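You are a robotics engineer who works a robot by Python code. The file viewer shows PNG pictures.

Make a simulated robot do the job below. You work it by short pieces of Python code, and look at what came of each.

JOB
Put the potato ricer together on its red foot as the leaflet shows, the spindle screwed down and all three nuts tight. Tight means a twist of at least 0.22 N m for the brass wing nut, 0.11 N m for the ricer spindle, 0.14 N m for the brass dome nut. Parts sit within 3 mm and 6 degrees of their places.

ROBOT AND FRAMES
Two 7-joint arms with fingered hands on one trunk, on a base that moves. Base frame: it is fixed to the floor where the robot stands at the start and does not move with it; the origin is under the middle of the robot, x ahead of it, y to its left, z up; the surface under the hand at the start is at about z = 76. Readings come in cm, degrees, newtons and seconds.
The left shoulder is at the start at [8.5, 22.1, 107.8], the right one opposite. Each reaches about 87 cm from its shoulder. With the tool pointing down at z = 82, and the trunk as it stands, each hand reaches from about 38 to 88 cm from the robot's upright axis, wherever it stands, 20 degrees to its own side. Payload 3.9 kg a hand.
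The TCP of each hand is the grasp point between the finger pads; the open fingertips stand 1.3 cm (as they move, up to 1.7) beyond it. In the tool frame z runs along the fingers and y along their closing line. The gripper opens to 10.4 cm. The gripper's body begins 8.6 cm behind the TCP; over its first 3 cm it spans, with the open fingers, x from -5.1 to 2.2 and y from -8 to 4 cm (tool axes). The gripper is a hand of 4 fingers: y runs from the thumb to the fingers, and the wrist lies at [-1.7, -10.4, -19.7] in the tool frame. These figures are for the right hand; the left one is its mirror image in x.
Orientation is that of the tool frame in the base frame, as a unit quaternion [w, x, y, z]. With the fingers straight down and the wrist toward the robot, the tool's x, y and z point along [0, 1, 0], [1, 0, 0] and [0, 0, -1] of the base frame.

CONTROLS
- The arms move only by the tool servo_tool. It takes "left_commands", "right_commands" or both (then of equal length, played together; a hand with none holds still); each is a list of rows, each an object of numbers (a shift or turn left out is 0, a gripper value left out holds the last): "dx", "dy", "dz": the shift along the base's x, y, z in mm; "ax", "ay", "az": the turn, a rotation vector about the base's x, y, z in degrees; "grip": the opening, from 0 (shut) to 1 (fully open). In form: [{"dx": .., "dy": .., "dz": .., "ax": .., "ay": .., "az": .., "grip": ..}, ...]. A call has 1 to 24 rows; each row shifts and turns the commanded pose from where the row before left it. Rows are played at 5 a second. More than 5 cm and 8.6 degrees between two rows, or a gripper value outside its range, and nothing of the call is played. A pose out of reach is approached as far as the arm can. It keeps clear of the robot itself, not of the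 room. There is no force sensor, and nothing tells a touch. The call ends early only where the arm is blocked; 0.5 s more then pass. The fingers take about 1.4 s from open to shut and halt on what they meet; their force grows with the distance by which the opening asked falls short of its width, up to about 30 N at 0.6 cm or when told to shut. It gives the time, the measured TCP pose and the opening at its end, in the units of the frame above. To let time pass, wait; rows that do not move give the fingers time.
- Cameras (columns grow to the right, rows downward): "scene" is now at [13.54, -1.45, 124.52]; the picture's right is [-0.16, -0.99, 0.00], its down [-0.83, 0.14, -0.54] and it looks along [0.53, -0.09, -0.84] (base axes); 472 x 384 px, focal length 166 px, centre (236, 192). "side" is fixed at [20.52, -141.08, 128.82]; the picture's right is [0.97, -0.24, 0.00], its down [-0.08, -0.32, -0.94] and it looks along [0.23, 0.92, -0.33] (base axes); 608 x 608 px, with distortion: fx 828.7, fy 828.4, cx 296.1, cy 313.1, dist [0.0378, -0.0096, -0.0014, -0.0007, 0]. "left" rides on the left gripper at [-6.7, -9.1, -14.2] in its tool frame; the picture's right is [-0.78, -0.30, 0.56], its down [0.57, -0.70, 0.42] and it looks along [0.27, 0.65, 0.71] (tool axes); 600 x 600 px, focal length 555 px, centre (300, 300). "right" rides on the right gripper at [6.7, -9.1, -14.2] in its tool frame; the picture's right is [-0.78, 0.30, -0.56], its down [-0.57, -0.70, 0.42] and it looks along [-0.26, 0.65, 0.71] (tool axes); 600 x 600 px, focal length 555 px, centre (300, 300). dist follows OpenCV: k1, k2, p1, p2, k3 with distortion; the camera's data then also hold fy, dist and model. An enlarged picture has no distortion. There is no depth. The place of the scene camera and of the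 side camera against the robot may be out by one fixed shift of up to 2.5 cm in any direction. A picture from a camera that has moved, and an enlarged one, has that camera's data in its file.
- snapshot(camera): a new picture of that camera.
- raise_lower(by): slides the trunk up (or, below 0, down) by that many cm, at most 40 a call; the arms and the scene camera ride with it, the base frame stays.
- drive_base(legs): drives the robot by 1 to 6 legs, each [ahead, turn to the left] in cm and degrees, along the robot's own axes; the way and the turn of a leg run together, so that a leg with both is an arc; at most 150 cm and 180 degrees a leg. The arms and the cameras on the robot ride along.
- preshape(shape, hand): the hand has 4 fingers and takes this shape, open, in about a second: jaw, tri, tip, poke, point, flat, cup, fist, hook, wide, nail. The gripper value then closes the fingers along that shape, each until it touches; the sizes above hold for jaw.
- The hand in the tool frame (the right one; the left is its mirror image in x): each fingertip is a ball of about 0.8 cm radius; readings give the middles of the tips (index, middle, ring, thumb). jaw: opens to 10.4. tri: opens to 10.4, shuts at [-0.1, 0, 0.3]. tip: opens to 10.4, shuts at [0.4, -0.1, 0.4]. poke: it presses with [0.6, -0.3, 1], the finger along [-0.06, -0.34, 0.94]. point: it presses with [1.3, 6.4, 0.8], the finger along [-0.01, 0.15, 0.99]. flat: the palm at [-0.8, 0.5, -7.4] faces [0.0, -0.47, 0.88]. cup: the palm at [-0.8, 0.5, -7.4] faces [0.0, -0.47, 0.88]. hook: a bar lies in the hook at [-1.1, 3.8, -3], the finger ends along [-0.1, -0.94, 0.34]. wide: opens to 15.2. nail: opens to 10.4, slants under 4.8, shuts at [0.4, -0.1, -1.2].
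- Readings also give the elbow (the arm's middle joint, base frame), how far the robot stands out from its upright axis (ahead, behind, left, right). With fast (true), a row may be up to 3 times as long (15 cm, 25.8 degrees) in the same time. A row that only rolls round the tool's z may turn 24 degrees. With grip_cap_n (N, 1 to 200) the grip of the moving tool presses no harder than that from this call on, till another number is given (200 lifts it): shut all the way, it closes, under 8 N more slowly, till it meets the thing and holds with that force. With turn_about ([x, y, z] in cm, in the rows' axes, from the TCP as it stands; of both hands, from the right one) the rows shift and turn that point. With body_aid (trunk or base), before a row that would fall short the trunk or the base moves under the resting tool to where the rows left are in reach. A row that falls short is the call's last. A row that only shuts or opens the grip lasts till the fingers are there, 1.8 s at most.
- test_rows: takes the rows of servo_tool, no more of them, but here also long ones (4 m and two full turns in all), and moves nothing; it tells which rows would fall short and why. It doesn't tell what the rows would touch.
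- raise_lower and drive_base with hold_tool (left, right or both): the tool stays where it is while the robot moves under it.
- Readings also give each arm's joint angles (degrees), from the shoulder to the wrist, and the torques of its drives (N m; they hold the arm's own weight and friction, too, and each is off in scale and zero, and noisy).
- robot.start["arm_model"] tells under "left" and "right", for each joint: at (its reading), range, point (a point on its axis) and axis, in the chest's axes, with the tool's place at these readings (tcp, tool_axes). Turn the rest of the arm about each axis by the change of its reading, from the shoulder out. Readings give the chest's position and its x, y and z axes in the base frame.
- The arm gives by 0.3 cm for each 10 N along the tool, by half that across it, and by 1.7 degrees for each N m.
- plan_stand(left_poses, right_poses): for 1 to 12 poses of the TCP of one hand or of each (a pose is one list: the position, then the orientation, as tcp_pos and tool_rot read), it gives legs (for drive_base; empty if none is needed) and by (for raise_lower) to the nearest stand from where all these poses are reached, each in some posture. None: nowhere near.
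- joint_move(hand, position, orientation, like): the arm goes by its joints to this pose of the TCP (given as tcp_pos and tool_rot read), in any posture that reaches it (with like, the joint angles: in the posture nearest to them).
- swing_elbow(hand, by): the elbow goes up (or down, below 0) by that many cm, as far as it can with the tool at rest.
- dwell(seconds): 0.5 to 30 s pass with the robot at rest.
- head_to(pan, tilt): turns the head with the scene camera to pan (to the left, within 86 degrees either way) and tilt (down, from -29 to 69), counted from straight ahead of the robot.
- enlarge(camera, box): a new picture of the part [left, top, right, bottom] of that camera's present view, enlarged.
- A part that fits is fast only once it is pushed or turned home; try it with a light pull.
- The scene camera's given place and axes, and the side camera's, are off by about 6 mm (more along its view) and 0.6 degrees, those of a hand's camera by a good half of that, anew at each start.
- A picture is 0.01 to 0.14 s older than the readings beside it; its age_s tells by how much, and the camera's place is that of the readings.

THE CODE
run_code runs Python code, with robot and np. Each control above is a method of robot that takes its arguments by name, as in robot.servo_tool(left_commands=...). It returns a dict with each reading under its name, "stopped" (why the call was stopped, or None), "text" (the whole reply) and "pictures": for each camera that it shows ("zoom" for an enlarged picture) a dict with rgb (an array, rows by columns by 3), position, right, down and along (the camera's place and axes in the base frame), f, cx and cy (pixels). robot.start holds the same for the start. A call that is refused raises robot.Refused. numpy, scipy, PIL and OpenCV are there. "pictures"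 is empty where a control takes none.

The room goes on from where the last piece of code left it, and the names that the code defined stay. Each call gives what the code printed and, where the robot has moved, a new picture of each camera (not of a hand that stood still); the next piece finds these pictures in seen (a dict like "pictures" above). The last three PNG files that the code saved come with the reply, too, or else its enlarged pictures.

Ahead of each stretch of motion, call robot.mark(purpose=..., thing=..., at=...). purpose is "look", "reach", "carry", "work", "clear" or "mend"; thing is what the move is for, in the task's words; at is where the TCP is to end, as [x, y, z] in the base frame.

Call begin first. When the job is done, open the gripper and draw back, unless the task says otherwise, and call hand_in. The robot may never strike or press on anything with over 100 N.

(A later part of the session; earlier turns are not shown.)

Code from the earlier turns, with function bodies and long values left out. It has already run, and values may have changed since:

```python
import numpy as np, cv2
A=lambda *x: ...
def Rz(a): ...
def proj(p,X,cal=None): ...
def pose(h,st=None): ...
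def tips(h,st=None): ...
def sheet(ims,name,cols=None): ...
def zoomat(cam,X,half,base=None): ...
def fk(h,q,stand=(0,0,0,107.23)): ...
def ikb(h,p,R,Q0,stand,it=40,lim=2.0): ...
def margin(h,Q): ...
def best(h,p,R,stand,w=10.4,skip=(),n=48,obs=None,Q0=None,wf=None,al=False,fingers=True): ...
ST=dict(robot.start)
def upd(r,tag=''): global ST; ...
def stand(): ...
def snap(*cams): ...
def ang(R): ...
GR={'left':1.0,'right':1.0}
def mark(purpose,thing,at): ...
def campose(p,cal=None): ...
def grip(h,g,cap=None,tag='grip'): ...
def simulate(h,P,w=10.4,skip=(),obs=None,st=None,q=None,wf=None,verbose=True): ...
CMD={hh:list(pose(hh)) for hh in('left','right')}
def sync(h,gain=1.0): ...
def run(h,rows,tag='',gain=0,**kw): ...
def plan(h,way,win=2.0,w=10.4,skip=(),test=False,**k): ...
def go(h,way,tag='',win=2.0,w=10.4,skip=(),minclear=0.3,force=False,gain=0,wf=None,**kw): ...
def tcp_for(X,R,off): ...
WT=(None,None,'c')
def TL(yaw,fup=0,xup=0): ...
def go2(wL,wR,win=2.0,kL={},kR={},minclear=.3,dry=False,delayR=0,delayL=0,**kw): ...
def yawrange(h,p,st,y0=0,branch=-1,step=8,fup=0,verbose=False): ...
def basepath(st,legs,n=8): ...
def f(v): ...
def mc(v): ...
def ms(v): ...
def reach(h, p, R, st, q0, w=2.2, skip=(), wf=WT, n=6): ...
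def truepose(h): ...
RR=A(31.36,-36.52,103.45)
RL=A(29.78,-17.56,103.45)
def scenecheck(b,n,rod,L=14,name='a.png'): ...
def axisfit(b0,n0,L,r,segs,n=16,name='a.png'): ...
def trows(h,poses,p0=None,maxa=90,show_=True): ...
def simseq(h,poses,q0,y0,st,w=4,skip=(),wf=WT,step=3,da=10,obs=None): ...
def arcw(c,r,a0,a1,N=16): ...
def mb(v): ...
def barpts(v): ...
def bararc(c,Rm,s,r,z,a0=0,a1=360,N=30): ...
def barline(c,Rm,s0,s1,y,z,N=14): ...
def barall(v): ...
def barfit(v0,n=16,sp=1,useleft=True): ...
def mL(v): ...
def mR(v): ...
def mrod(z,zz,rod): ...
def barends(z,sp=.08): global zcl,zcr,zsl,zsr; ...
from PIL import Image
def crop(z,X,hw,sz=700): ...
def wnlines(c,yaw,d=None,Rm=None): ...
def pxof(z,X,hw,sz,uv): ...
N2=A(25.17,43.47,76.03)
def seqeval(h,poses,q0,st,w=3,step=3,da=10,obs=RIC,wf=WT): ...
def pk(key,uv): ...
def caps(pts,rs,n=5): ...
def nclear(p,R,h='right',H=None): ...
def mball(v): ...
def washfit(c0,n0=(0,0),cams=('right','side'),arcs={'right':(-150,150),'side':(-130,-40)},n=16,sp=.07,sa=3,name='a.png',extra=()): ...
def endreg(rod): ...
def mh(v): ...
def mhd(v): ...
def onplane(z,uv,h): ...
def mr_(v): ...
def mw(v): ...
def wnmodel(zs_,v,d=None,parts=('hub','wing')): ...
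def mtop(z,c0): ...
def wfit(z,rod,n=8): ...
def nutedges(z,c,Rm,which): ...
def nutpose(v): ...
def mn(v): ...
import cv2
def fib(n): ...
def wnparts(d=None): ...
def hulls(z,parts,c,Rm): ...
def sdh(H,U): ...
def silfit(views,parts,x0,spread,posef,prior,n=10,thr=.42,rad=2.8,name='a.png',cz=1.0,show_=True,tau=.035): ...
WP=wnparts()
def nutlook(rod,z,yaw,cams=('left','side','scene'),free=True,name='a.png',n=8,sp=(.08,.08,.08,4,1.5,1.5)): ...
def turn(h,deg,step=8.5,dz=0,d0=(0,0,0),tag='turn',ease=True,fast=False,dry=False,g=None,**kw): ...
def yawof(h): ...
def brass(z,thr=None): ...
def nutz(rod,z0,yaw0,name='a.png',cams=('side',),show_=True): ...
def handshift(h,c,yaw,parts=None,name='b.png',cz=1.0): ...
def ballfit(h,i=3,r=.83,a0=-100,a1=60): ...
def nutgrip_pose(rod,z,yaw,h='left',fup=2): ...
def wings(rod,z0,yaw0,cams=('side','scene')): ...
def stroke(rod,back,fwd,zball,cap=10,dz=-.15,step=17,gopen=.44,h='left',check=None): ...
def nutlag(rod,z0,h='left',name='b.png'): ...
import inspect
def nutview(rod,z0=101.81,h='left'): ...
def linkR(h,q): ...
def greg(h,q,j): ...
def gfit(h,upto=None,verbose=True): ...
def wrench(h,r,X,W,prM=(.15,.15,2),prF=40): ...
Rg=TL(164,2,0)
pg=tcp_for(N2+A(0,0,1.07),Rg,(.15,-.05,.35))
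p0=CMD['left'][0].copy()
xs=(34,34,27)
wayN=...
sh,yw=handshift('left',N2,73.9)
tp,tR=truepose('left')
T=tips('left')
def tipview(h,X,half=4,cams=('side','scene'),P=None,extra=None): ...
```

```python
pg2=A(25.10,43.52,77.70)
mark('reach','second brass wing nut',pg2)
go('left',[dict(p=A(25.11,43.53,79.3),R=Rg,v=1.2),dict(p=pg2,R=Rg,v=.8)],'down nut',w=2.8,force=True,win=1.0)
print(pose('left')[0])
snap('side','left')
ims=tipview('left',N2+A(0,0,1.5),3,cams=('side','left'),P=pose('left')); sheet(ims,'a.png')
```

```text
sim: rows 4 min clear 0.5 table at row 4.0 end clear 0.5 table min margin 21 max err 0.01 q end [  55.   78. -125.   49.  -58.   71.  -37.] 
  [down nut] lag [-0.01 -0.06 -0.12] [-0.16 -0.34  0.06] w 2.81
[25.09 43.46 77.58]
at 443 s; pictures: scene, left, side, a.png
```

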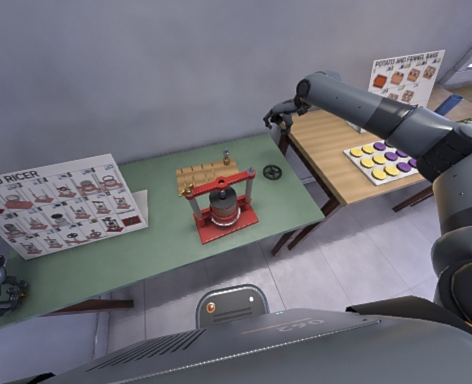

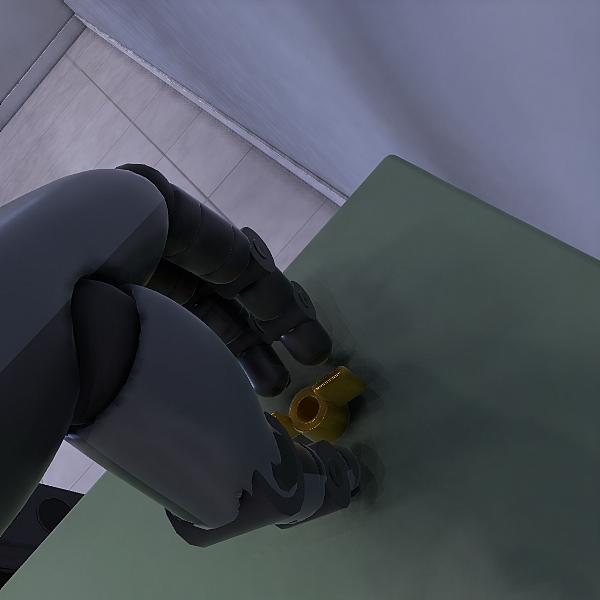

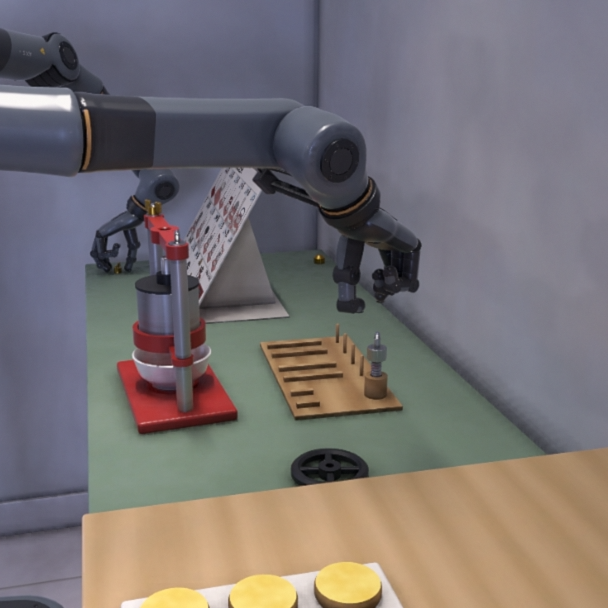

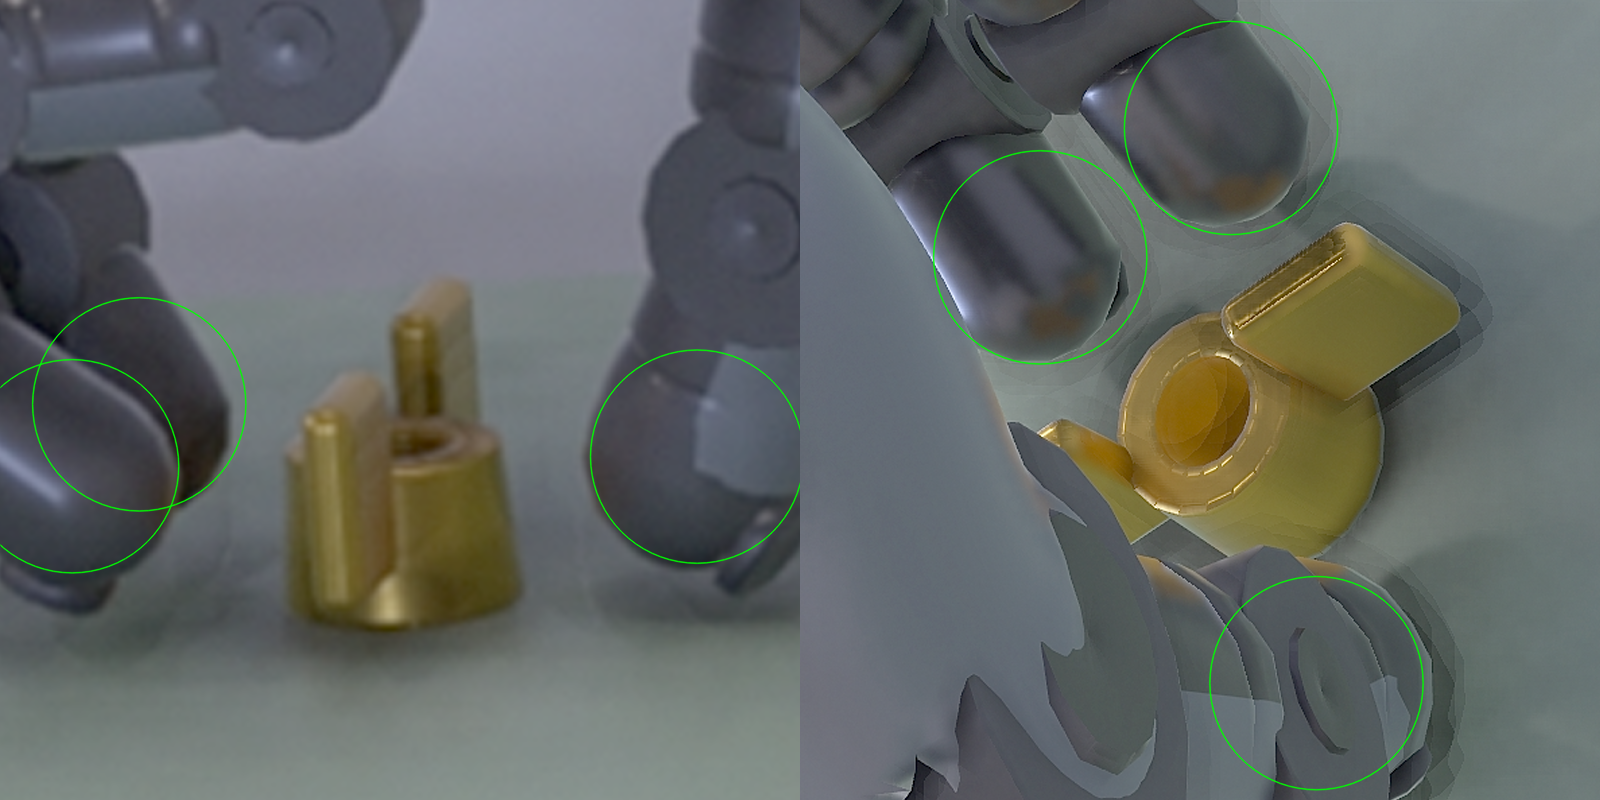

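```python
mark('reach','second brass wing nut',pg2+A(0,0,-.13))
run('left',[dict(dz=-1.3),dict(grip=0),dict(dx=0),dict(dx=0)],'close',grip_cap_n=15)
print(((tips('left')-pose('left')[0])@pose('left')[1]).round(2).tolist())
mark('carry','second brass wing nut',A(RR[0],RR[1],105.5))
run('left',[dict(dz=8),dict(dz=10),dict(dz=12)],'lift nut')
snap('side','left','scene')
p,R=pose('left'); c0=p+R@A(.2,-.07,1.42)
V=[(zoomat(k,c0+A(0,0,.8),3),A(0,0,0)) for k in('left','side')]
x=silfit(V[:1],WP,[*c0,74,0,0],A(.08,.08,.05,4,1.5,1.5),nutpose,[.5,.5,.1,15,3,3],name='b.png',n=8); c,Rm=nutpose(x)
print('in tool',((c-p)@R).round(2),(Rm[:,2]@R).round(3),np.degrees(Rm[:2,2]).round(1))
sheet(tipview('left',c0+A(0,0,1),3,cams=('side','left'),P=pose('left')),'a.png')
```

```text
[close] lag [ 0.01 -0.22 -0.19] [-0.1  -0.43  0.06] w 0.53
[[-0.79, 0.86, 0.44], [1.05, 0.85, 0.39], [2.97, -0.68, -5.71], [-0.04, -1.49, 0.4]]
  [lift nut] lag [ 0.05 -0.12 -0.11] [-0.1  -0.43 -0.01] w 0.42
  sil [25.12 43.24 79.15 62.12 -3.75 -2.93] ['60', '60', '60', '60', '60']
in tool [ 0.16 -0.05  1.31] [-0.049  0.094 -0.994] [-2.9  3.7]
at 446 s; pictures: scene, left, side, b.png, a.png
```

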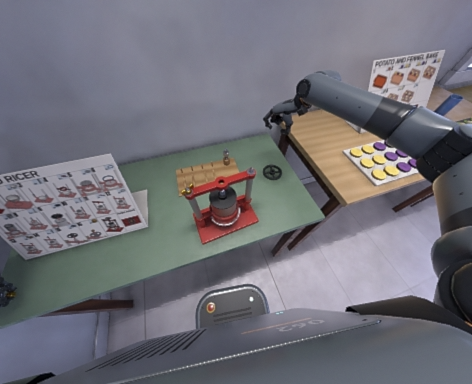

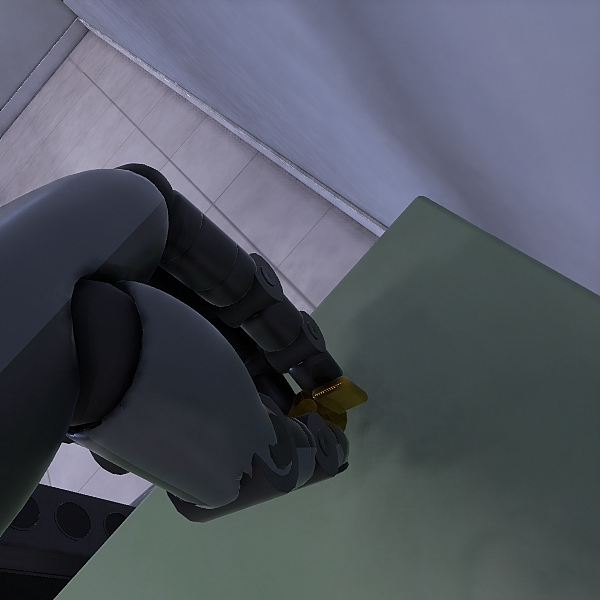

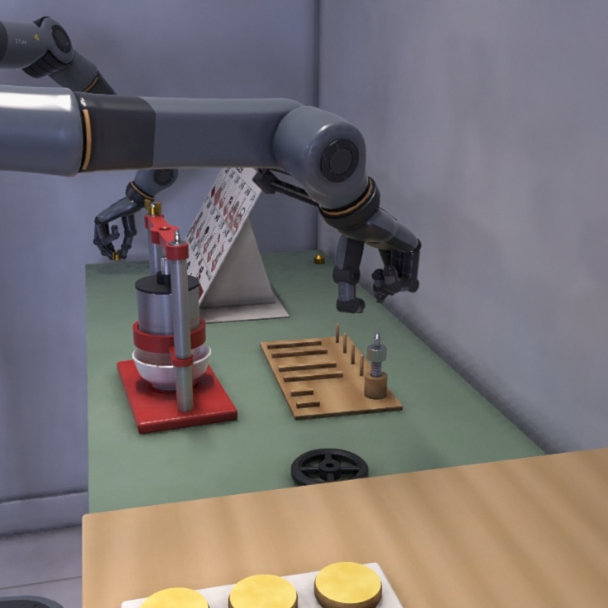

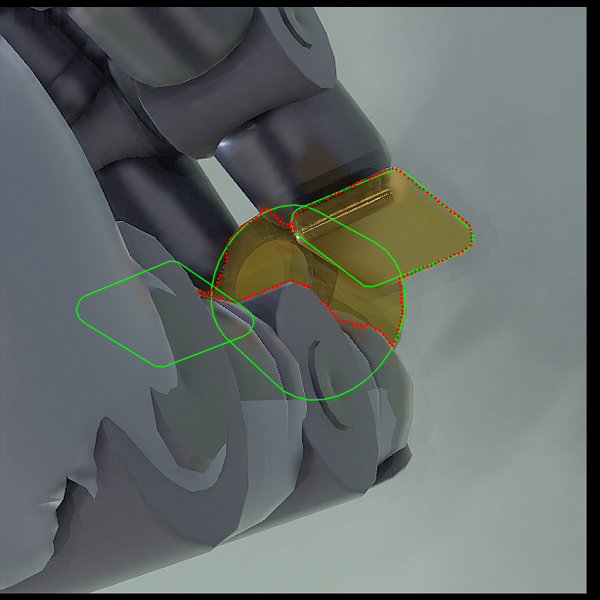

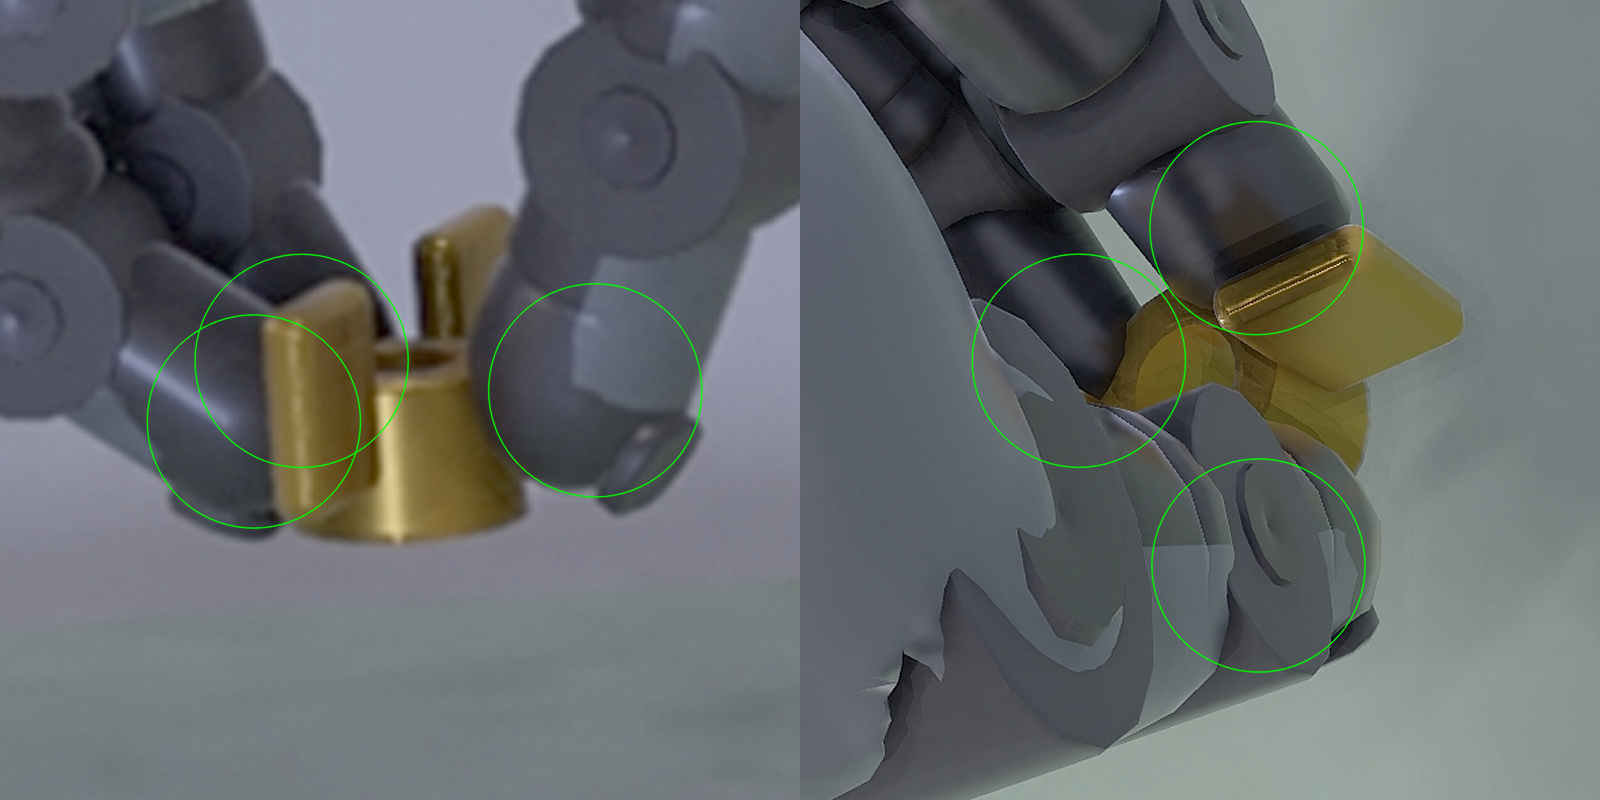

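```python
print(((tips('left')-pose('left')[0])@pose('left')[1]).round(2).tolist())
def armpts(h,q,st=None):
    p,R,P,_=fk(h,q,st or stand()); C=[P[1],P[3],P[5],p+R@A(0,-3,-10),p]
    cam=p+R@A(6.7 if h=='right' else -6.7,-9.1,-14.2)
    X=np.concatenate([np.linspace(a,b,12) for a,b in zip(C[:-1],C[1:])]+[cam[None]]); return X
def armgap(qL,qR,st=None):
    a=armpts('left',qL,st); b=armpts('right',qR,st); return np.linalg.norm(a[:,None]-b[None],axis=2).min()
qR=A(*ST['right_joint angles']); print(armpts('right',qR)[[0,11,23,47]])
R1=TL(150,2,0); cT=A(.16,-.05,1.35); pr=tcp_for(A(RR[0],RR[1],104.3),R1,cT)
wayC=[dict(p=A(26,40,89),R=TL(162,2,0),v=3.5),dict(p=A(31,15,103),R=TL(158,2,0),v=4.5),dict(p=A(32,-12,109),R=TL(153,2,0),v=4.5),dict(p=pr+A(0,4,2.0),R=R1,v=4),dict(p=pr,R=R1,v=1.8)]
rows,o=plan('left',wayC,w=1,test=True,wf=WT); print(o[1].round(1)[1::2]); print(o[0].round()[::4]); print([round(armgap(q,qR)) for q in o[0]])
qe=o[0][-1]
for y1 in(330,-80):
    ys=np.linspace(150,y1,25); P=[(*nutgrip_pose(RR,103.2,y),None) for y in ys]
    Q,c_,k_,E=simulate('left',P,4.6,q=qe,wf=WT,verbose=False) if False else (None,)*4
    q=qe.copy(); out=[]
    for y,(pp,RR_,_) in zip(ys,P):
        qq,e=ikb('left',pp,RR_,q,stand(),lim=.5); q=qq[0]; out.append((round(y),round(float(e[0]),2),round(armgap(q,qR)),round(float(margin('left',q[None])[0]))))
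    print(out[::2],q.round())
```

```text
[[-0.75, 0.94, 0.4], [1.05, 0.85, 0.39], [2.98, -0.53, -6.38], [0.16, -1.51, 0.3]]
[[ -7.557 -40.438 125.138]
 [  8.488 -64.195 120.323]
 [ 43.559 -62.662 116.795]
 [ 51.793 -55.967  97.148]]
sim: rows 25 min clear 1.3 rodR at row 25.0 end clear 1.3 rodR min margin 1 max err 0.01 q end [ 103.   -0. -104.   31.  -40.  114.   27.] 
[ 2.8  4.5  6.5  7.7  8.9  8.9  9.   8.9  9.   9.5 10.2 11.9 14.8 12.1  8.9  5.6  3.8  3.6  3.7  5.2  4.9  3.5  2.1  1.4  1.3]
[[  61.   85. -125.   56.  -63.   74.  -35.]
 [  82.   99. -123.   81.  -78.   89.  -21.]
 [  94.   95. -115.   97.  -74.  103.   -1.]
 [ 100.   76. -109.   99.  -60.  106.   19.]
 [ 103.   48. -103.   85.  -47.  106.   31.]
 [ 104.   18. -101.   55.  -42.  109.   32.]
 [ 103.   -0. -104.   31.  -40.  114.   27.]]
[44, 44, 44, 44, 44, 44, 44, 44, 44, 44, 44, 44, 44, 44, 44, 41, 38, 34, 30, 27, 23, 21, 19, 17, 17]
[(150, 0.0, 16, 2), (165, 0.0, 17, 9), (180, 0.0, 19, 18), (195, 0.0, 20, 29), (210, 0.0, 21, 41), (225, 0.0, 21, 50), (240, 0.0, 22, 48), (255, 0.0, 22, 44), (270, 0.01, 22, 30), (285, 0.0, 22, 8), (300, 0.0, 22, 1), (315, 0.0, 22, 0), (330, 0.0, 22, 0)] [ 157.    8. -144.  117.   26.   -9.  172.]
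[(150, 0.0, 16, 2), (131, 0.0, 15, 0), (112, 0.0, 13, 2), (92, 0.0, 11, 8), (73, 0.0, 11, 16), (54, 0.0, 13, 25), (35, 0.0, 16, 31), (16, 0.0, 18, 36), (-3, 0.0, 21, 36), (-22, 0.0, 22, 35), (-42, 0.0, 22, 34), (-61, 0.0, 22, 32), (-80, 1.36, 22, 0)] [  92.   43.  -86.  100.  -90.   39. -172.]
at 446 s; pictures: none, as the robot has not moved
```

```python
q=qe.copy()
for y in np.arange(150,20,-10):
    pp,RR_=nutgrip_pose(RR,103.2,y); qq,e=ikb('left',pp,RR_,q,stand(),lim=.5); q=qq[0]
    a=armpts('left',q); b=armpts('right',qR); D=np.linalg.norm(a[:,None]-b[None],axis=2); i,j=np.unravel_index(D.argmin(),D.shape)
    print(y,q.round(),'gap %.0f'%D.min(),i,a[i].round(),j,b[j].round(),'elbow',a[11].round(),'wrist',a[23].round())
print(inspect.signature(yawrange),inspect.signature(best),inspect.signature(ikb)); print(stand())
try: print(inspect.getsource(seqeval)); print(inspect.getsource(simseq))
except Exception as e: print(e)
```

```text
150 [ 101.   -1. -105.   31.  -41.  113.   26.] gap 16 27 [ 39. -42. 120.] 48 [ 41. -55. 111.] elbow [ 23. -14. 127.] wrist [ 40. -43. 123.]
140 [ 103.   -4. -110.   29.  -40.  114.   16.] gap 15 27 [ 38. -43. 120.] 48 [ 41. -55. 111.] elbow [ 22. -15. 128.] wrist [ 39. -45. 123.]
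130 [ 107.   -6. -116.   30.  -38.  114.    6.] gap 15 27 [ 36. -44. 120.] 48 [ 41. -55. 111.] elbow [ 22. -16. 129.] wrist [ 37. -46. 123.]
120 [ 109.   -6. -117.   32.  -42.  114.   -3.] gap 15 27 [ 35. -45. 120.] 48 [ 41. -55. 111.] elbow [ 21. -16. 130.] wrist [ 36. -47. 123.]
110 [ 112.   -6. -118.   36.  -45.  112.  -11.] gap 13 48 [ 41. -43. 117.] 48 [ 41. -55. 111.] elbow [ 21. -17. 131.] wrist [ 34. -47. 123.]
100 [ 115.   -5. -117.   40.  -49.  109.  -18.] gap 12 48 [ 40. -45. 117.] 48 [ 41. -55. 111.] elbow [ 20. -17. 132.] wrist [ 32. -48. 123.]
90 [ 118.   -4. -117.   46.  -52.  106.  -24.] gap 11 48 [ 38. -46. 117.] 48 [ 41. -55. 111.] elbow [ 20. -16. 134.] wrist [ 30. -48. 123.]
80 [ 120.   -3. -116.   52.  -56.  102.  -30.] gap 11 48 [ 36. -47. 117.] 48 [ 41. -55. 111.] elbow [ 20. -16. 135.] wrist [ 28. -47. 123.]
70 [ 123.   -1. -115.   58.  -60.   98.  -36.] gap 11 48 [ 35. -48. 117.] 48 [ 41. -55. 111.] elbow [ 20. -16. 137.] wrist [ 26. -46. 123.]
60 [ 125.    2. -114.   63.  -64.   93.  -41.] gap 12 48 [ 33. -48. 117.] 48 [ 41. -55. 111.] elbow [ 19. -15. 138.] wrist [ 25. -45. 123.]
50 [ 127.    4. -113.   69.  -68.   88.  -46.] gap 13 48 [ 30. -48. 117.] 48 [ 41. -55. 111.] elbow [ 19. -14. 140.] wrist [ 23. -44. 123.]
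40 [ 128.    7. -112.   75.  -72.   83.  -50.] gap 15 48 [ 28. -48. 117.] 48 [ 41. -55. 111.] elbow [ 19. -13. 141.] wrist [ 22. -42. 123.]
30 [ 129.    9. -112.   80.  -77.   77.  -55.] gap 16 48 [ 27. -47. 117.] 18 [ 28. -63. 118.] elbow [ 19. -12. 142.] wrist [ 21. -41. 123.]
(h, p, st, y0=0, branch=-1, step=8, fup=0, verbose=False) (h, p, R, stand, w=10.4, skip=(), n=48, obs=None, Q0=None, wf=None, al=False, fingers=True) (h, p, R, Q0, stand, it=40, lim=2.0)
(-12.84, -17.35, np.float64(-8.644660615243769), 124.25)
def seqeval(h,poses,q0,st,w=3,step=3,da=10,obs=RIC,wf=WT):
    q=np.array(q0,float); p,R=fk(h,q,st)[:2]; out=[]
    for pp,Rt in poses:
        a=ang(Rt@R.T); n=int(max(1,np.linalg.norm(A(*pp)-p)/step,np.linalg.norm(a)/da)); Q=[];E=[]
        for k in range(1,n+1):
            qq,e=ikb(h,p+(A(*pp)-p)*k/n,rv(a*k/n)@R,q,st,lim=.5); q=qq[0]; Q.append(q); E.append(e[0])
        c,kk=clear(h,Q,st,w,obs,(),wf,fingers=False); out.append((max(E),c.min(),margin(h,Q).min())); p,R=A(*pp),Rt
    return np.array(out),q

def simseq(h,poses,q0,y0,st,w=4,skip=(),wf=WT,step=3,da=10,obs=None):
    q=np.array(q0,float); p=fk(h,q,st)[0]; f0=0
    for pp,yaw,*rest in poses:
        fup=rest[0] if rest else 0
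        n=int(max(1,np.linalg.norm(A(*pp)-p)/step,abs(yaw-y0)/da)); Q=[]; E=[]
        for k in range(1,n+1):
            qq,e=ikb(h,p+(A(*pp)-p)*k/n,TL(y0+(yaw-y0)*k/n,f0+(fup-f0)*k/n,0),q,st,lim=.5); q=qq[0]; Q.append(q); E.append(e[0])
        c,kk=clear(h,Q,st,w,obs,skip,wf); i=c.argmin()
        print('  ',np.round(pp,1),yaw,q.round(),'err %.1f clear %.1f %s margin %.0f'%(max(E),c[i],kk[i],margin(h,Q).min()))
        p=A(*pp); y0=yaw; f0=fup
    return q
at 446 s; pictures: none, as the robot has not moved
```

```python
trows.y0['left']=164
def gp(y,z=103.2,rod=RR): return (nutgrip_pose(rod,z,y)[0],y,2)
base=[(A(31,15,103),162,2),(A(32,-12,109),160,2),(pr,160,2)]
for top in(310,320,330):
    t=trows('left',base+[gp(y) for y in (205,250,290,top)],maxa=46)
for bot in(-50,-60,-70):
    t=trows('left',base+[gp(y) for y in list(np.linspace(160,310,4)[1:])+list(np.linspace(310,bot,13)[1:])],maxa=60)
print(t)
```

```text
7 [0, 1, 2, 3, 4, 5, 6] every row is in reach
7 [0, 1, 2, 3, 4, 5, 6] every row is in reach
7 [0, 1, 2, 3, 4, 5, 6] left hand would fall short: row 7 (row 7: the arm would meet the robot's body; short by 0.0 cm and 6.0 degrees; another posture of the arm reaches the last pose; with body_aid the robot looks for a place from which the rows are in reach)
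18 [0, 1, 2, 3, 4, 5, 6, 7, 8, 9, 10, 11, 12, 13, 14, 15, 16, 17] left hand would fall short: row 13, 14, 15, 16, 17, 18 (row 13: the arm would meet the robot's body; short by 0.1 cm and 29.0 degrees; another posture of the arm reaches the last pose; with body_aid the robot looks for a place from which the rows are in reach)
18 [0, 1, 2, 3, 4, 5, 6, 7, 8, 9, 10, 11, 12, 13, 14, 15, 16, 17] left hand would fall short: row 12, 13, 14, 15, 16, 17, 18 (row 12: the arm would meet the robot's body; short by 0.0 cm and 4.0 degrees; another posture of the arm reaches the last pose; with body_aid the robot looks for a place from which the rows are in reach)
18 [0, 1, 2, 3, 4, 5, 6, 7, 8, 9, 10, 11, 12, 13, 14, 15, 16, 17] left hand would fall short: row 12, 13, 14, 15, 16, 17, 18 (row 12: the arm would meet the robot's body; short by 0.0 cm and 6.0 degrees; another posture of the arm reaches the last pose; with body_aid the robot looks for a place from which the rows are in reach)
left hand would fall short: row 12, 13, 14, 15, 16, 17, 18 (row 12: the arm would meet the robot's body; short by 0.0 cm and 6.0 degrees; another posture of the arm reaches the last pose; with body_aid the robot looks for a place from which the rows are in reach)
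left fingertips at the last pose, as now bent (base frame): [[30.9, -37.8, 103.0], [32.6, -37.1, 103.0], [33.8, -35.0, 109.8], [30.8, -35.2, 103.1]]
at 446 s; pictures: scene, side
```

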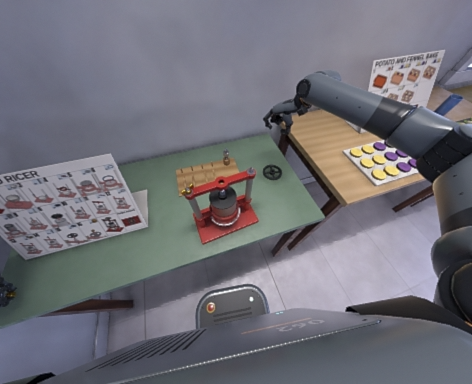

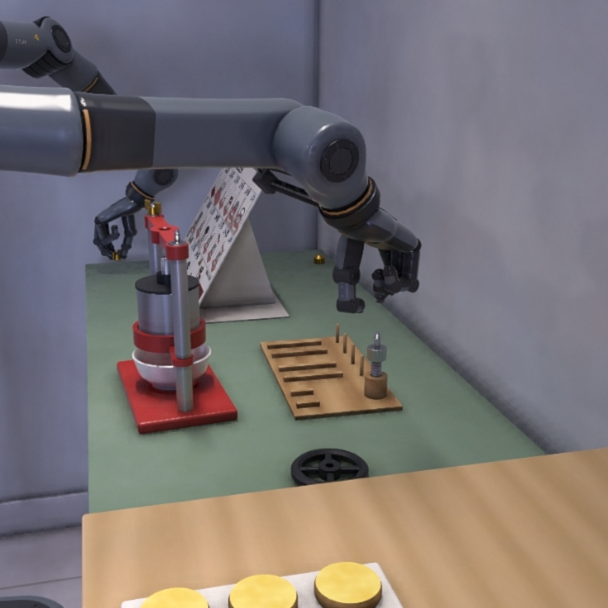

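```python
def rowsof(h,poses,y0,maxa=60,p0=None):
    p,R=p0 or CMD[h]; rows=[]
    for pp,yaw,*rest in poses:
        fup=rest[0] if rest else 0; n=max(1,int(np.ceil(abs(yaw-y0)/maxa))); pa=p.copy()
        for k in range(1,n+1):
            q=pa+(A(*pp)-pa)*k/n; Rn=TL(y0+(yaw-y0)*k/n,fup,0); a=ang(Rn@R.T); d=(q-p)*10
            rows.append(dict(dx=d[0],dy=d[1],dz=d[2],ax=a[0],ay=a[1],az=a[2])); p,R=q,Rn
        y0=yaw
    return rows
def t2(Lr,Rr):
    n=max(len(Lr),len(Rr)); Lr=Lr+[dict(dx=0)]*(n-len(Lr)); Rr=Rr+[dict(dx=0)]*(n-len(Rr))
    t=robot.test_rows(left_commands=Lr,right_commands=Rr)['text']; return ' | '.join(l[:230] for l in t.split('\n') if 'fingertips' not in l)
Lr=rowsof('left',base+[gp(y) for y in list(np.linspace(160,310,4)[1:])+list(np.linspace(310,-60,13)[1:])],164)
for name,ps in [('away',[((45,-75,100),10,0)]),('wheel',[((46.8,-56,85),30,0)]),('wheel0',[((46.8,-56,85),0,0)]),('spindle',[((59.5,-36.3,89),40,0)]),('spindle70',[((59.5,-36.3,89),70,0)]),('low',[((52,-56,90),30,0)])]:
    print(name,t2(Lr,rowsof('right',ps,30)))
```

```text
away left hand would fall short: row 12, 13, 14, 15, 16, 17, 18 (row 12: the arm would meet the robot's body; short by 0.0 cm and 4.0 degrees; another posture of the arm reaches the last pose; with body_aid the robot looks for a place 
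wheel left hand would fall short: row 12, 13, 14, 15, 16, 17, 18 (row 12: the arm would meet the robot's body; short by 0.0 cm and 4.0 degrees; another posture of the arm reaches the last pose; with body_aid the robot looks for a place 
wheel0 left hand would fall short: row 12, 13, 14, 15, 16, 17, 18 (row 12: the arm would meet the robot's body; short by 0.0 cm and 4.0 degrees; another posture of the arm reaches the last pose; with body_aid the robot looks for a place 
spindle left hand would fall short: row 11, 12, 13, 14, 15, 16 (row 11: the arm would meet the other arm; short by 0.1 cm and 28.0 degrees; another posture of the arm reaches the last pose; with body_aid the robot looks for a place from w
spindle70 left hand would fall short: row 3, 4, 10, 11, 12, 13, 14, 15, 16, 17 (row 3: the arm would meet the other arm; short by 1.9 cm and 0.0 degrees; another posture of the arm reaches the last pose; with body_aid the robot looks for a  | right hand would fall short: row 1, 2, 3, 4, 5, 6, 7, 8, 9, 10, 11, 12, 13, 14, 15, 16, 17, 18 (row 1: the arm is stretched; short by 4.2 cm and 7.0 degrees; no clear posture reaches the last pose from here; it does with the base 
low left hand would fall short: row 12, 13, 14, 15, 16, 17, 18 (row 12: the arm would meet the robot's body; short by 0.0 cm and 4.0 degrees; another posture of the arm reaches the last pose; with body_aid the robot looks for a place
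at 446 s; pictures: scene, side
```

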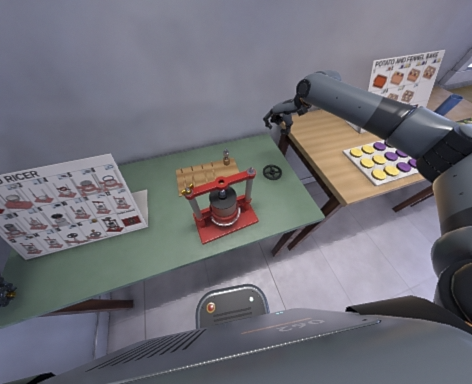

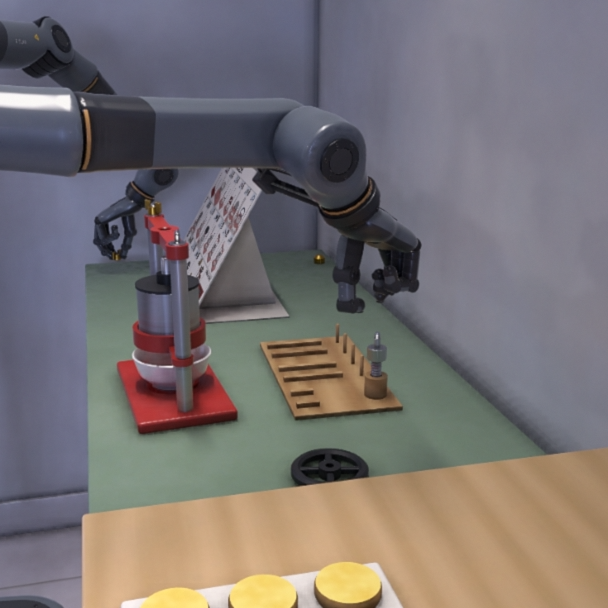

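```python
st0=stand(); O=A(st0[0],st0[1],0)
def eqv(poses,dth,fwd=0,dz=0):
    """poses as they'd look from the present stand if the base had turned by dth (then gone fwd)"""
    hd=np.radians(st0[2]+dth); sft=A(np.cos(hd),np.sin(hd),0)*fwd+A(0,0,dz)
    return [(O+Rz(-dth)@(A(*p)-O-sft),y-dth,*r) for p,y,*r in poses]
CEN=A(30.6,-27.04,101.65)
def tl(poses,y0=164,maxa=60):
    rows=rowsof('left',poses,y0,maxa); t=robot.test_rows(left_commands=rows)['text'].split('\n')[0]; return len(rows),t[:150]
for dth in(-10,-15,-20,-25):
    for nm,rod,z in(('rodR',RR,103.2),('cen',CEN,104.5),('cenHi',CEN,108)):
        top=296+dth; bot=top-356
        ps=[(A(31,15,103),162,2),(A(32,-8,109),160,2)]+eqv([gp(160+dth,z,rod)]+[gp(y,z,rod) for y in list(np.linspace(160+dth,top,4)[1:])+list(np.linspace(top,bot,13)[1:])],dth)
        print(dth,nm,tl(ps))
```

```text
-10 rodR (18, 'every row is in reach')
-10 cen (18, 'every row is in reach')
-10 cenHi (18, 'every row is in reach')
-15 rodR (18, 'every row is in reach')
-15 cen (18, 'every row is in reach')
-15 cenHi (18, 'every row is in reach')
-20 rodR (18, 'every row is in reach')
-20 cen (18, 'left hand would fall short: row 18 (row 18: joint 7 at its end (1 is at the shoulder); short by 0.0 cm and 6.0 degrees; another posture of the arm rea')
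-20 cenHi (18, 'left hand would fall short: row 18 (row 18: joint 7 at its end (1 is at the shoulder); short by 0.0 cm and 7.0 degrees; another posture of the arm rea')
-25 rodR (18, 'left hand would fall short: row 18 (row 18: joint 7 at its end (1 is at the shoulder); short by 0.0 cm and 3.0 degrees; another posture of the arm rea')
-25 cen (18, 'left hand would fall short: row 18 (row 18: joint 7 at its end (1 is at the shoulder); short by 0.0 cm and 11.0 degrees; another posture of the arm re')
-25 cenHi (18, 'left hand would fall short: row 18 (row 18: joint 7 at its end (1 is at the shoulder); short by 0.0 cm and 12.0 degrees; another posture of the arm re')
at 446 s; pictures: scene, side
```

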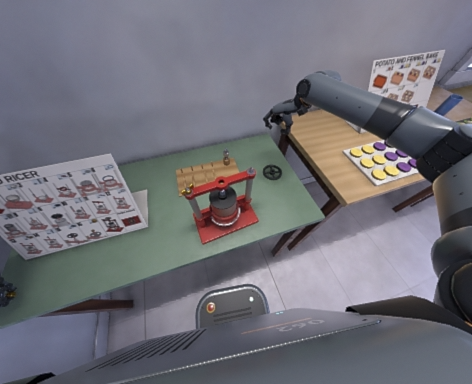

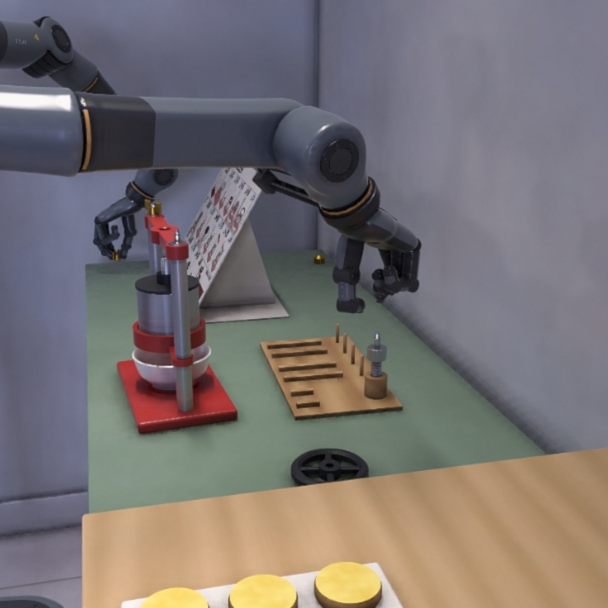

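```python
print(ST['stands out'],ST['right_joint angles'])
SP=A(59.54,-36.25,83.5)
for dth in(-15,-18,-21):
  for yw in(-45,-25,-5,15):
    ps=[(A(31,15,103),162,2),(A(32,-8,109),160,2)]+eqv([gp(160+dth,103.2,RR),gp(60,108,RR),(A(52,-35,103),yw,2),(SP+A(0,0,8),yw,2),(SP+A(0,0,.35),yw,2)],dth)
    print(dth,yw,tl(ps))
```

```text
[75.4, 23.9, 72.7, 50.0] [56.5, 62.2, -55.5, 78.9, 90.9, -50.6, -16.6]
-15 -45 (9, 'left hand would fall short: row 8, 9 (row 8: joint 7 at its end (1 is at the shoulder); short by 1.3 cm and 1.0 degrees; another posture of the arm re')
-15 -25 (9, 'every row is in reach')
-15 -5 (9, 'every row is in reach')
-15 15 (8, 'every row is in reach')
-18 -45 (9, 'left hand would fall short: row 8, 9 (row 8: joint 7 at its end (1 is at the shoulder); short by 0.6 cm and 0.0 degrees; another posture of the arm re')
-18 -25 (9, 'every row is in reach')
-18 -5 (9, 'every row is in reach')
-18 15 (8, 'every row is in reach')
-21 -45 (9, 'left hand would fall short: row 9 (row 9: joint 7 at its end (1 is at the shoulder); short by 4.7 cm and 0.0 degrees; another posture of the arm reach')
-21 -25 (9, 'every row is in reach')
-21 -5 (9, 'every row is in reach')
-21 15 (8, 'every row is in reach')
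at 446 s; pictures: scene, side
```

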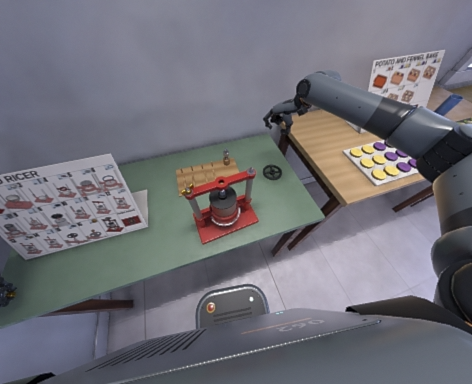

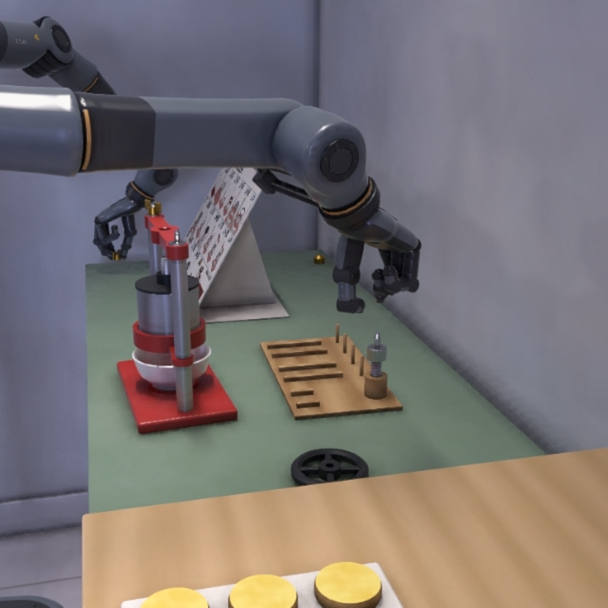

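```python
DTH=-17
R1=TL(140,2,0); pr=tcp_for(A(RR[0],RR[1],105.0),R1,cT)
P1=O+Rz(-DTH)@(pr-O); R1b=Rz(-DTH)@R1; print(P1)
wayC=[dict(p=A(26,40,89),R=TL(163,2,0),v=3.5),dict(p=A(32,15,103),R=TL(160,2,0),v=4.5),dict(p=A(35,-10,108.5),R=R1b,v=4.5),dict(p=P1,R=R1b,v=3.2)]
wayR=[dict(p=CMD['right'][0]+A(-2,0,13),R=CMD['right'][1],v=1.5)]
mark('carry','second brass wing nut',pr)
go2(wayC,wayR,kL=dict(w=1,wf=WT),kR=dict(w=3.5),delayR=8)
print(((tips('left')-pose('left')[0])@pose('left')[1]).round(2).tolist())
snap('left')
if ST['left_width']>.2:
    r=upd(robot.drive_base(legs=[[0,DTH]]),'drive'); print(r['stopped'],ST['robot x, y, heading']); sync('left'); sync('right')
    print(pose('left')[0],yawof('left'),((tips('left')-pose('left')[0])@pose('left')[1]).round(2).tolist())
```

```text
[ 35.093 -22.611 106.351]
left sim: rows 21 min clear 2.6 support at row 0.5 end clear 3.6 nutL min margin 8 max err 0.00 q end [ 101.   31. -103.   63.  -44.  107.   32.] 
right sim: rows 11 min clear 16.7 table2 at row 0.5 end clear 21.1 wall min margin 53 max err 0.00 q end [ 64.  71. -51.  86.  96. -62. -11.] 
21 every row is in reach
   left lag [ 0.04  0.1  -0.16] [ 0.05 -0.19 -0.  ] w 0.45
   right lag [-0.17  0.06 -0.01] [ 0.04 -0.16  0.16] w 3.43
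[[-0.75, 0.94, 0.4], [1.05, 0.85, 0.39], [3.02, -0.43, -6.44], [0.07, -1.44, 0.2]]
None [-12.75, -17.08, -25.5]
[ 31.44 -36.24 106.29] 140.05610127460935 [[-0.75, 0.94, 0.4], [1.05, 0.85, 0.39], [3.02, -0.43, -6.44], [0.07, -1.44, 0.2]]
at 453 s; pictures: scene, right, left, side
```

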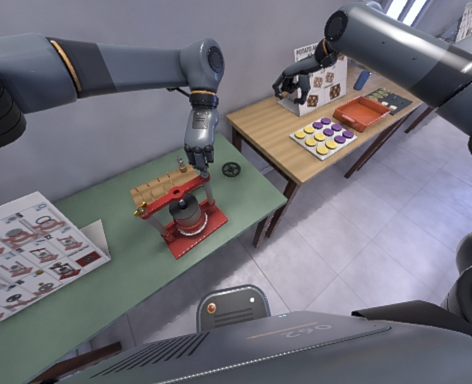

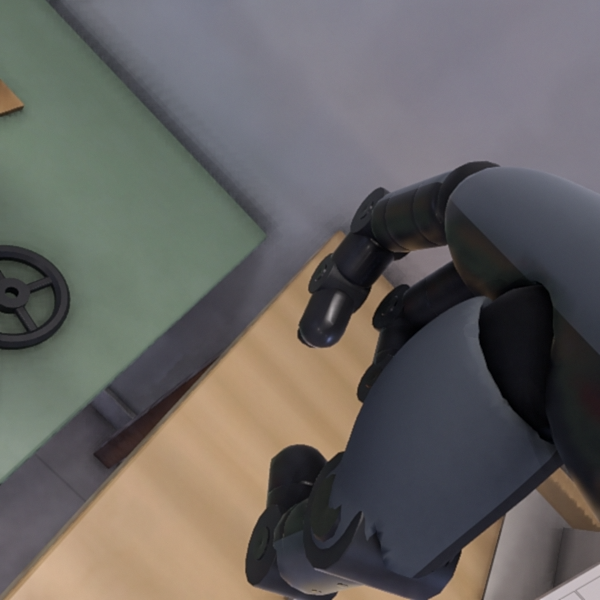

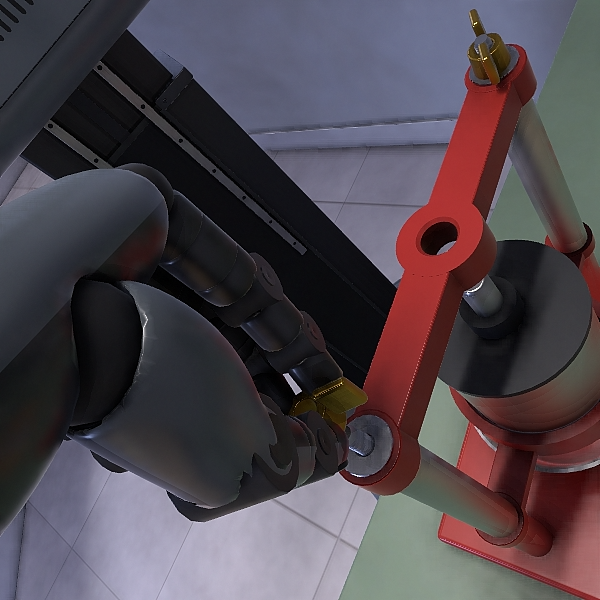

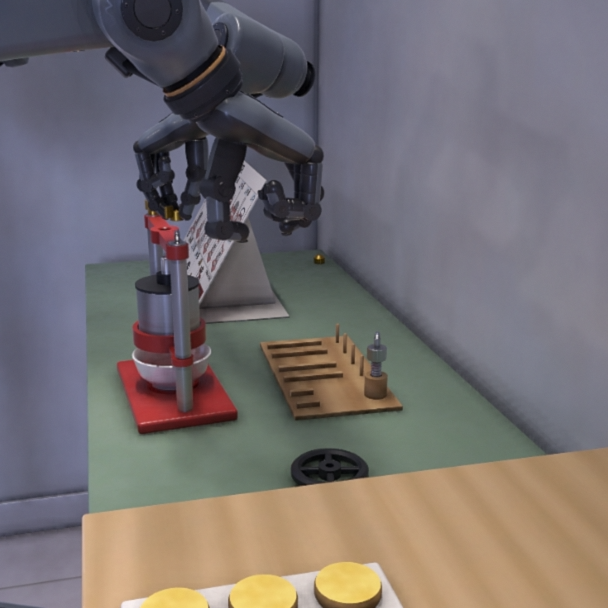

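```python
snap('left','side','scene')
c0=A(RR[0],RR[1],104.95)
zl=zoomat('left',c0+A(0,0,-1),3.4); shl,ml=wfit(zl,RR,10); print('hand cam rod shift',shl)
zs=zoomat('side',c0,3.2); zc=zoomat('scene',c0+A(0,0,-.5),3.2)
shs,ms=wfit(zs,RR,10); print('side',shs); shc,mc=wfit(zc,RR,10); print('scene',shc)
def ov(z,X,half,lines,sz=650):
    sc=z['f']/((A(*X)-campose(z)[0])@campose(z)[1][:,2]); uc=proj(z,A(*X)); kk=sz/(2*half*sc)
    Mx=np.array([[kk,0,sz/2-kk*uc[0]],[0,kk,sz/2-kk*uc[1]]])
    im=cv2.warpAffine((255*(z['rgb']/255.)**.6).astype(np.uint8),Mx,(sz,sz),flags=cv2.INTER_CUBIC)
    for l in lines:
        cv2.polylines(im,[((np.array([proj(z,q) for q in l])*kk+Mx[:,2])*8).astype(np.int32)],False,(0,255,0),1,cv2.LINE_AA,3)
    return Image.fromarray(im)
X=A(RR[0],RR[1],104)
sheet([ov(z,X,3.2,[l for _,l in m]) for z,m in((zl,ml),(zs,ms),(zc,mc))],'a.png')
```

```text
fit [ 31.279 -36.475] q ['0.66', '0.66', '0.66', '0.66']
hand cam rod shift [-0.081  0.045  0.   ]
  fit [ 31.387 -36.41 ] q ['0.35', '0.34', '0.34', '0.33']
side [0.027 0.11  0.   ]
  fit [ 31.205 -36.443] q ['0.68', '0.68', '0.68', '0.68']
scene [-0.155  0.077  0.   ]
at 453 s; pictures: a.png
```

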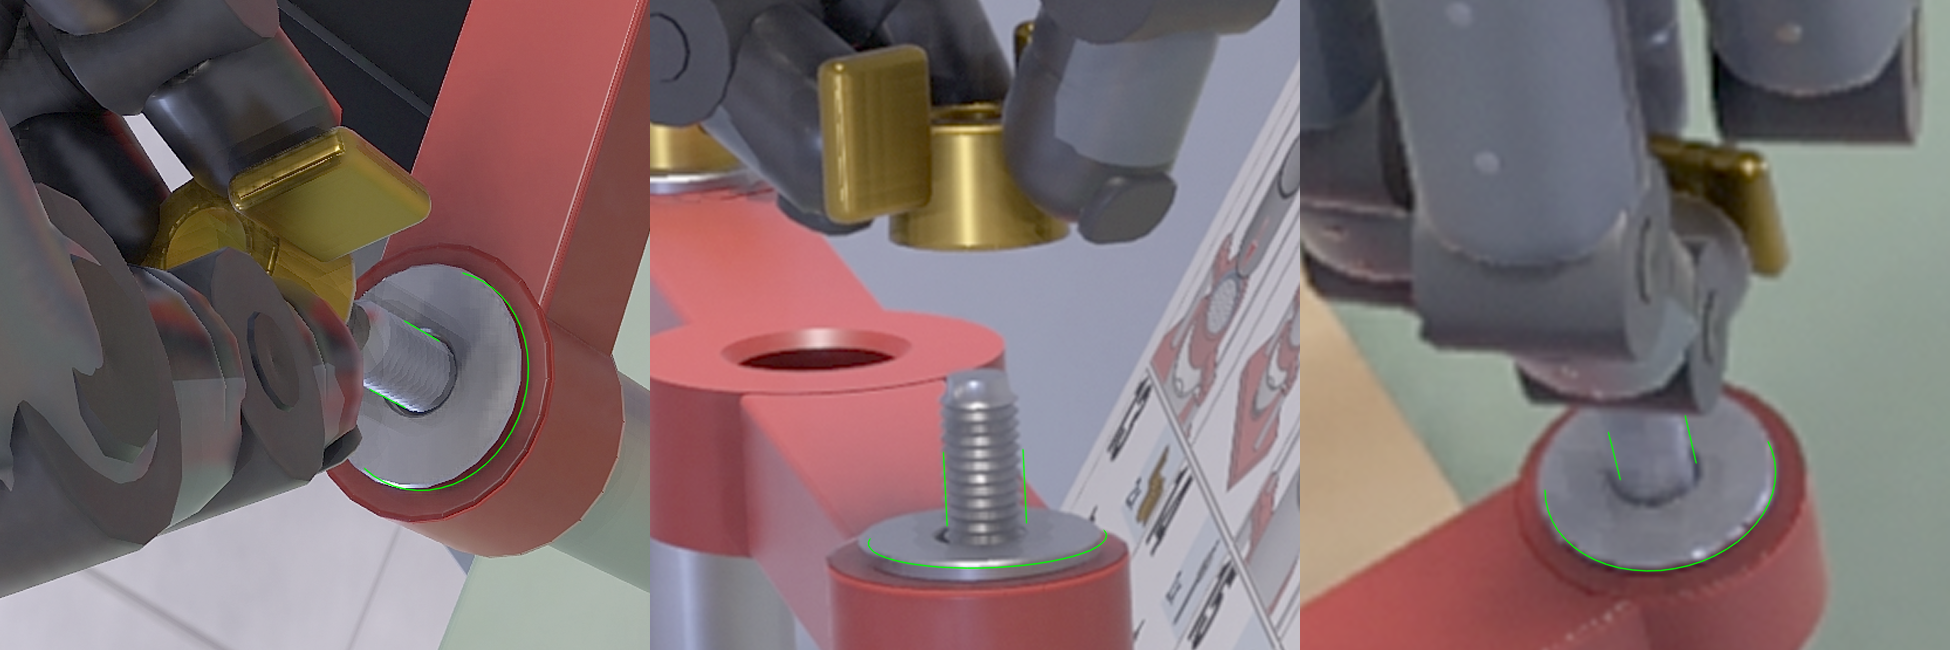

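```python
def nutfit2(rod,z,yaw,name='a.png',zr=101.81):
    c0=A(rod[0],rod[1],z)
    zl=zoomat('left',c0+A(0,0,-.5),3.4); shl,ml=wfit(zl,rod,10); zs=zoomat('side',c0,3.2)
    x=silfit([(zl,shl),(zs,A(0,0,0))],WP,[*c0,yaw,0,0],A(.08,.08,.08,4,1.5,1.5),nutpose,[.5,.5,.5,15,4,4],name=name,n=8,rad=2.0); c,Rm=nutpose(x)
    print('nut-rod',(c-rod).round(2),'z %.2f yaw %.1f tilt'%(c[2],x[3]),np.degrees(Rm[:2,2]).round(1)); return c,Rm,x
c,Rm,x=nutfit2(RR,104.95,38)
p,R=pose('left'); print(((c-p)@R).round(2))
```

```text
fit [ 31.28  -36.476] q ['0.67', '0.67', '0.67', '0.67']
  sil [ 31.48 -36.44 104.94  38.31  -0.04  -0.92] ['312', '312', '312', '312', '312']
nut-rod [0.12 0.08 1.49] z 104.94 yaw 38.3 tilt [-0.9  0. ]
[ 0.13 -0.2   1.35]
at 453 s; pictures: a.png
```

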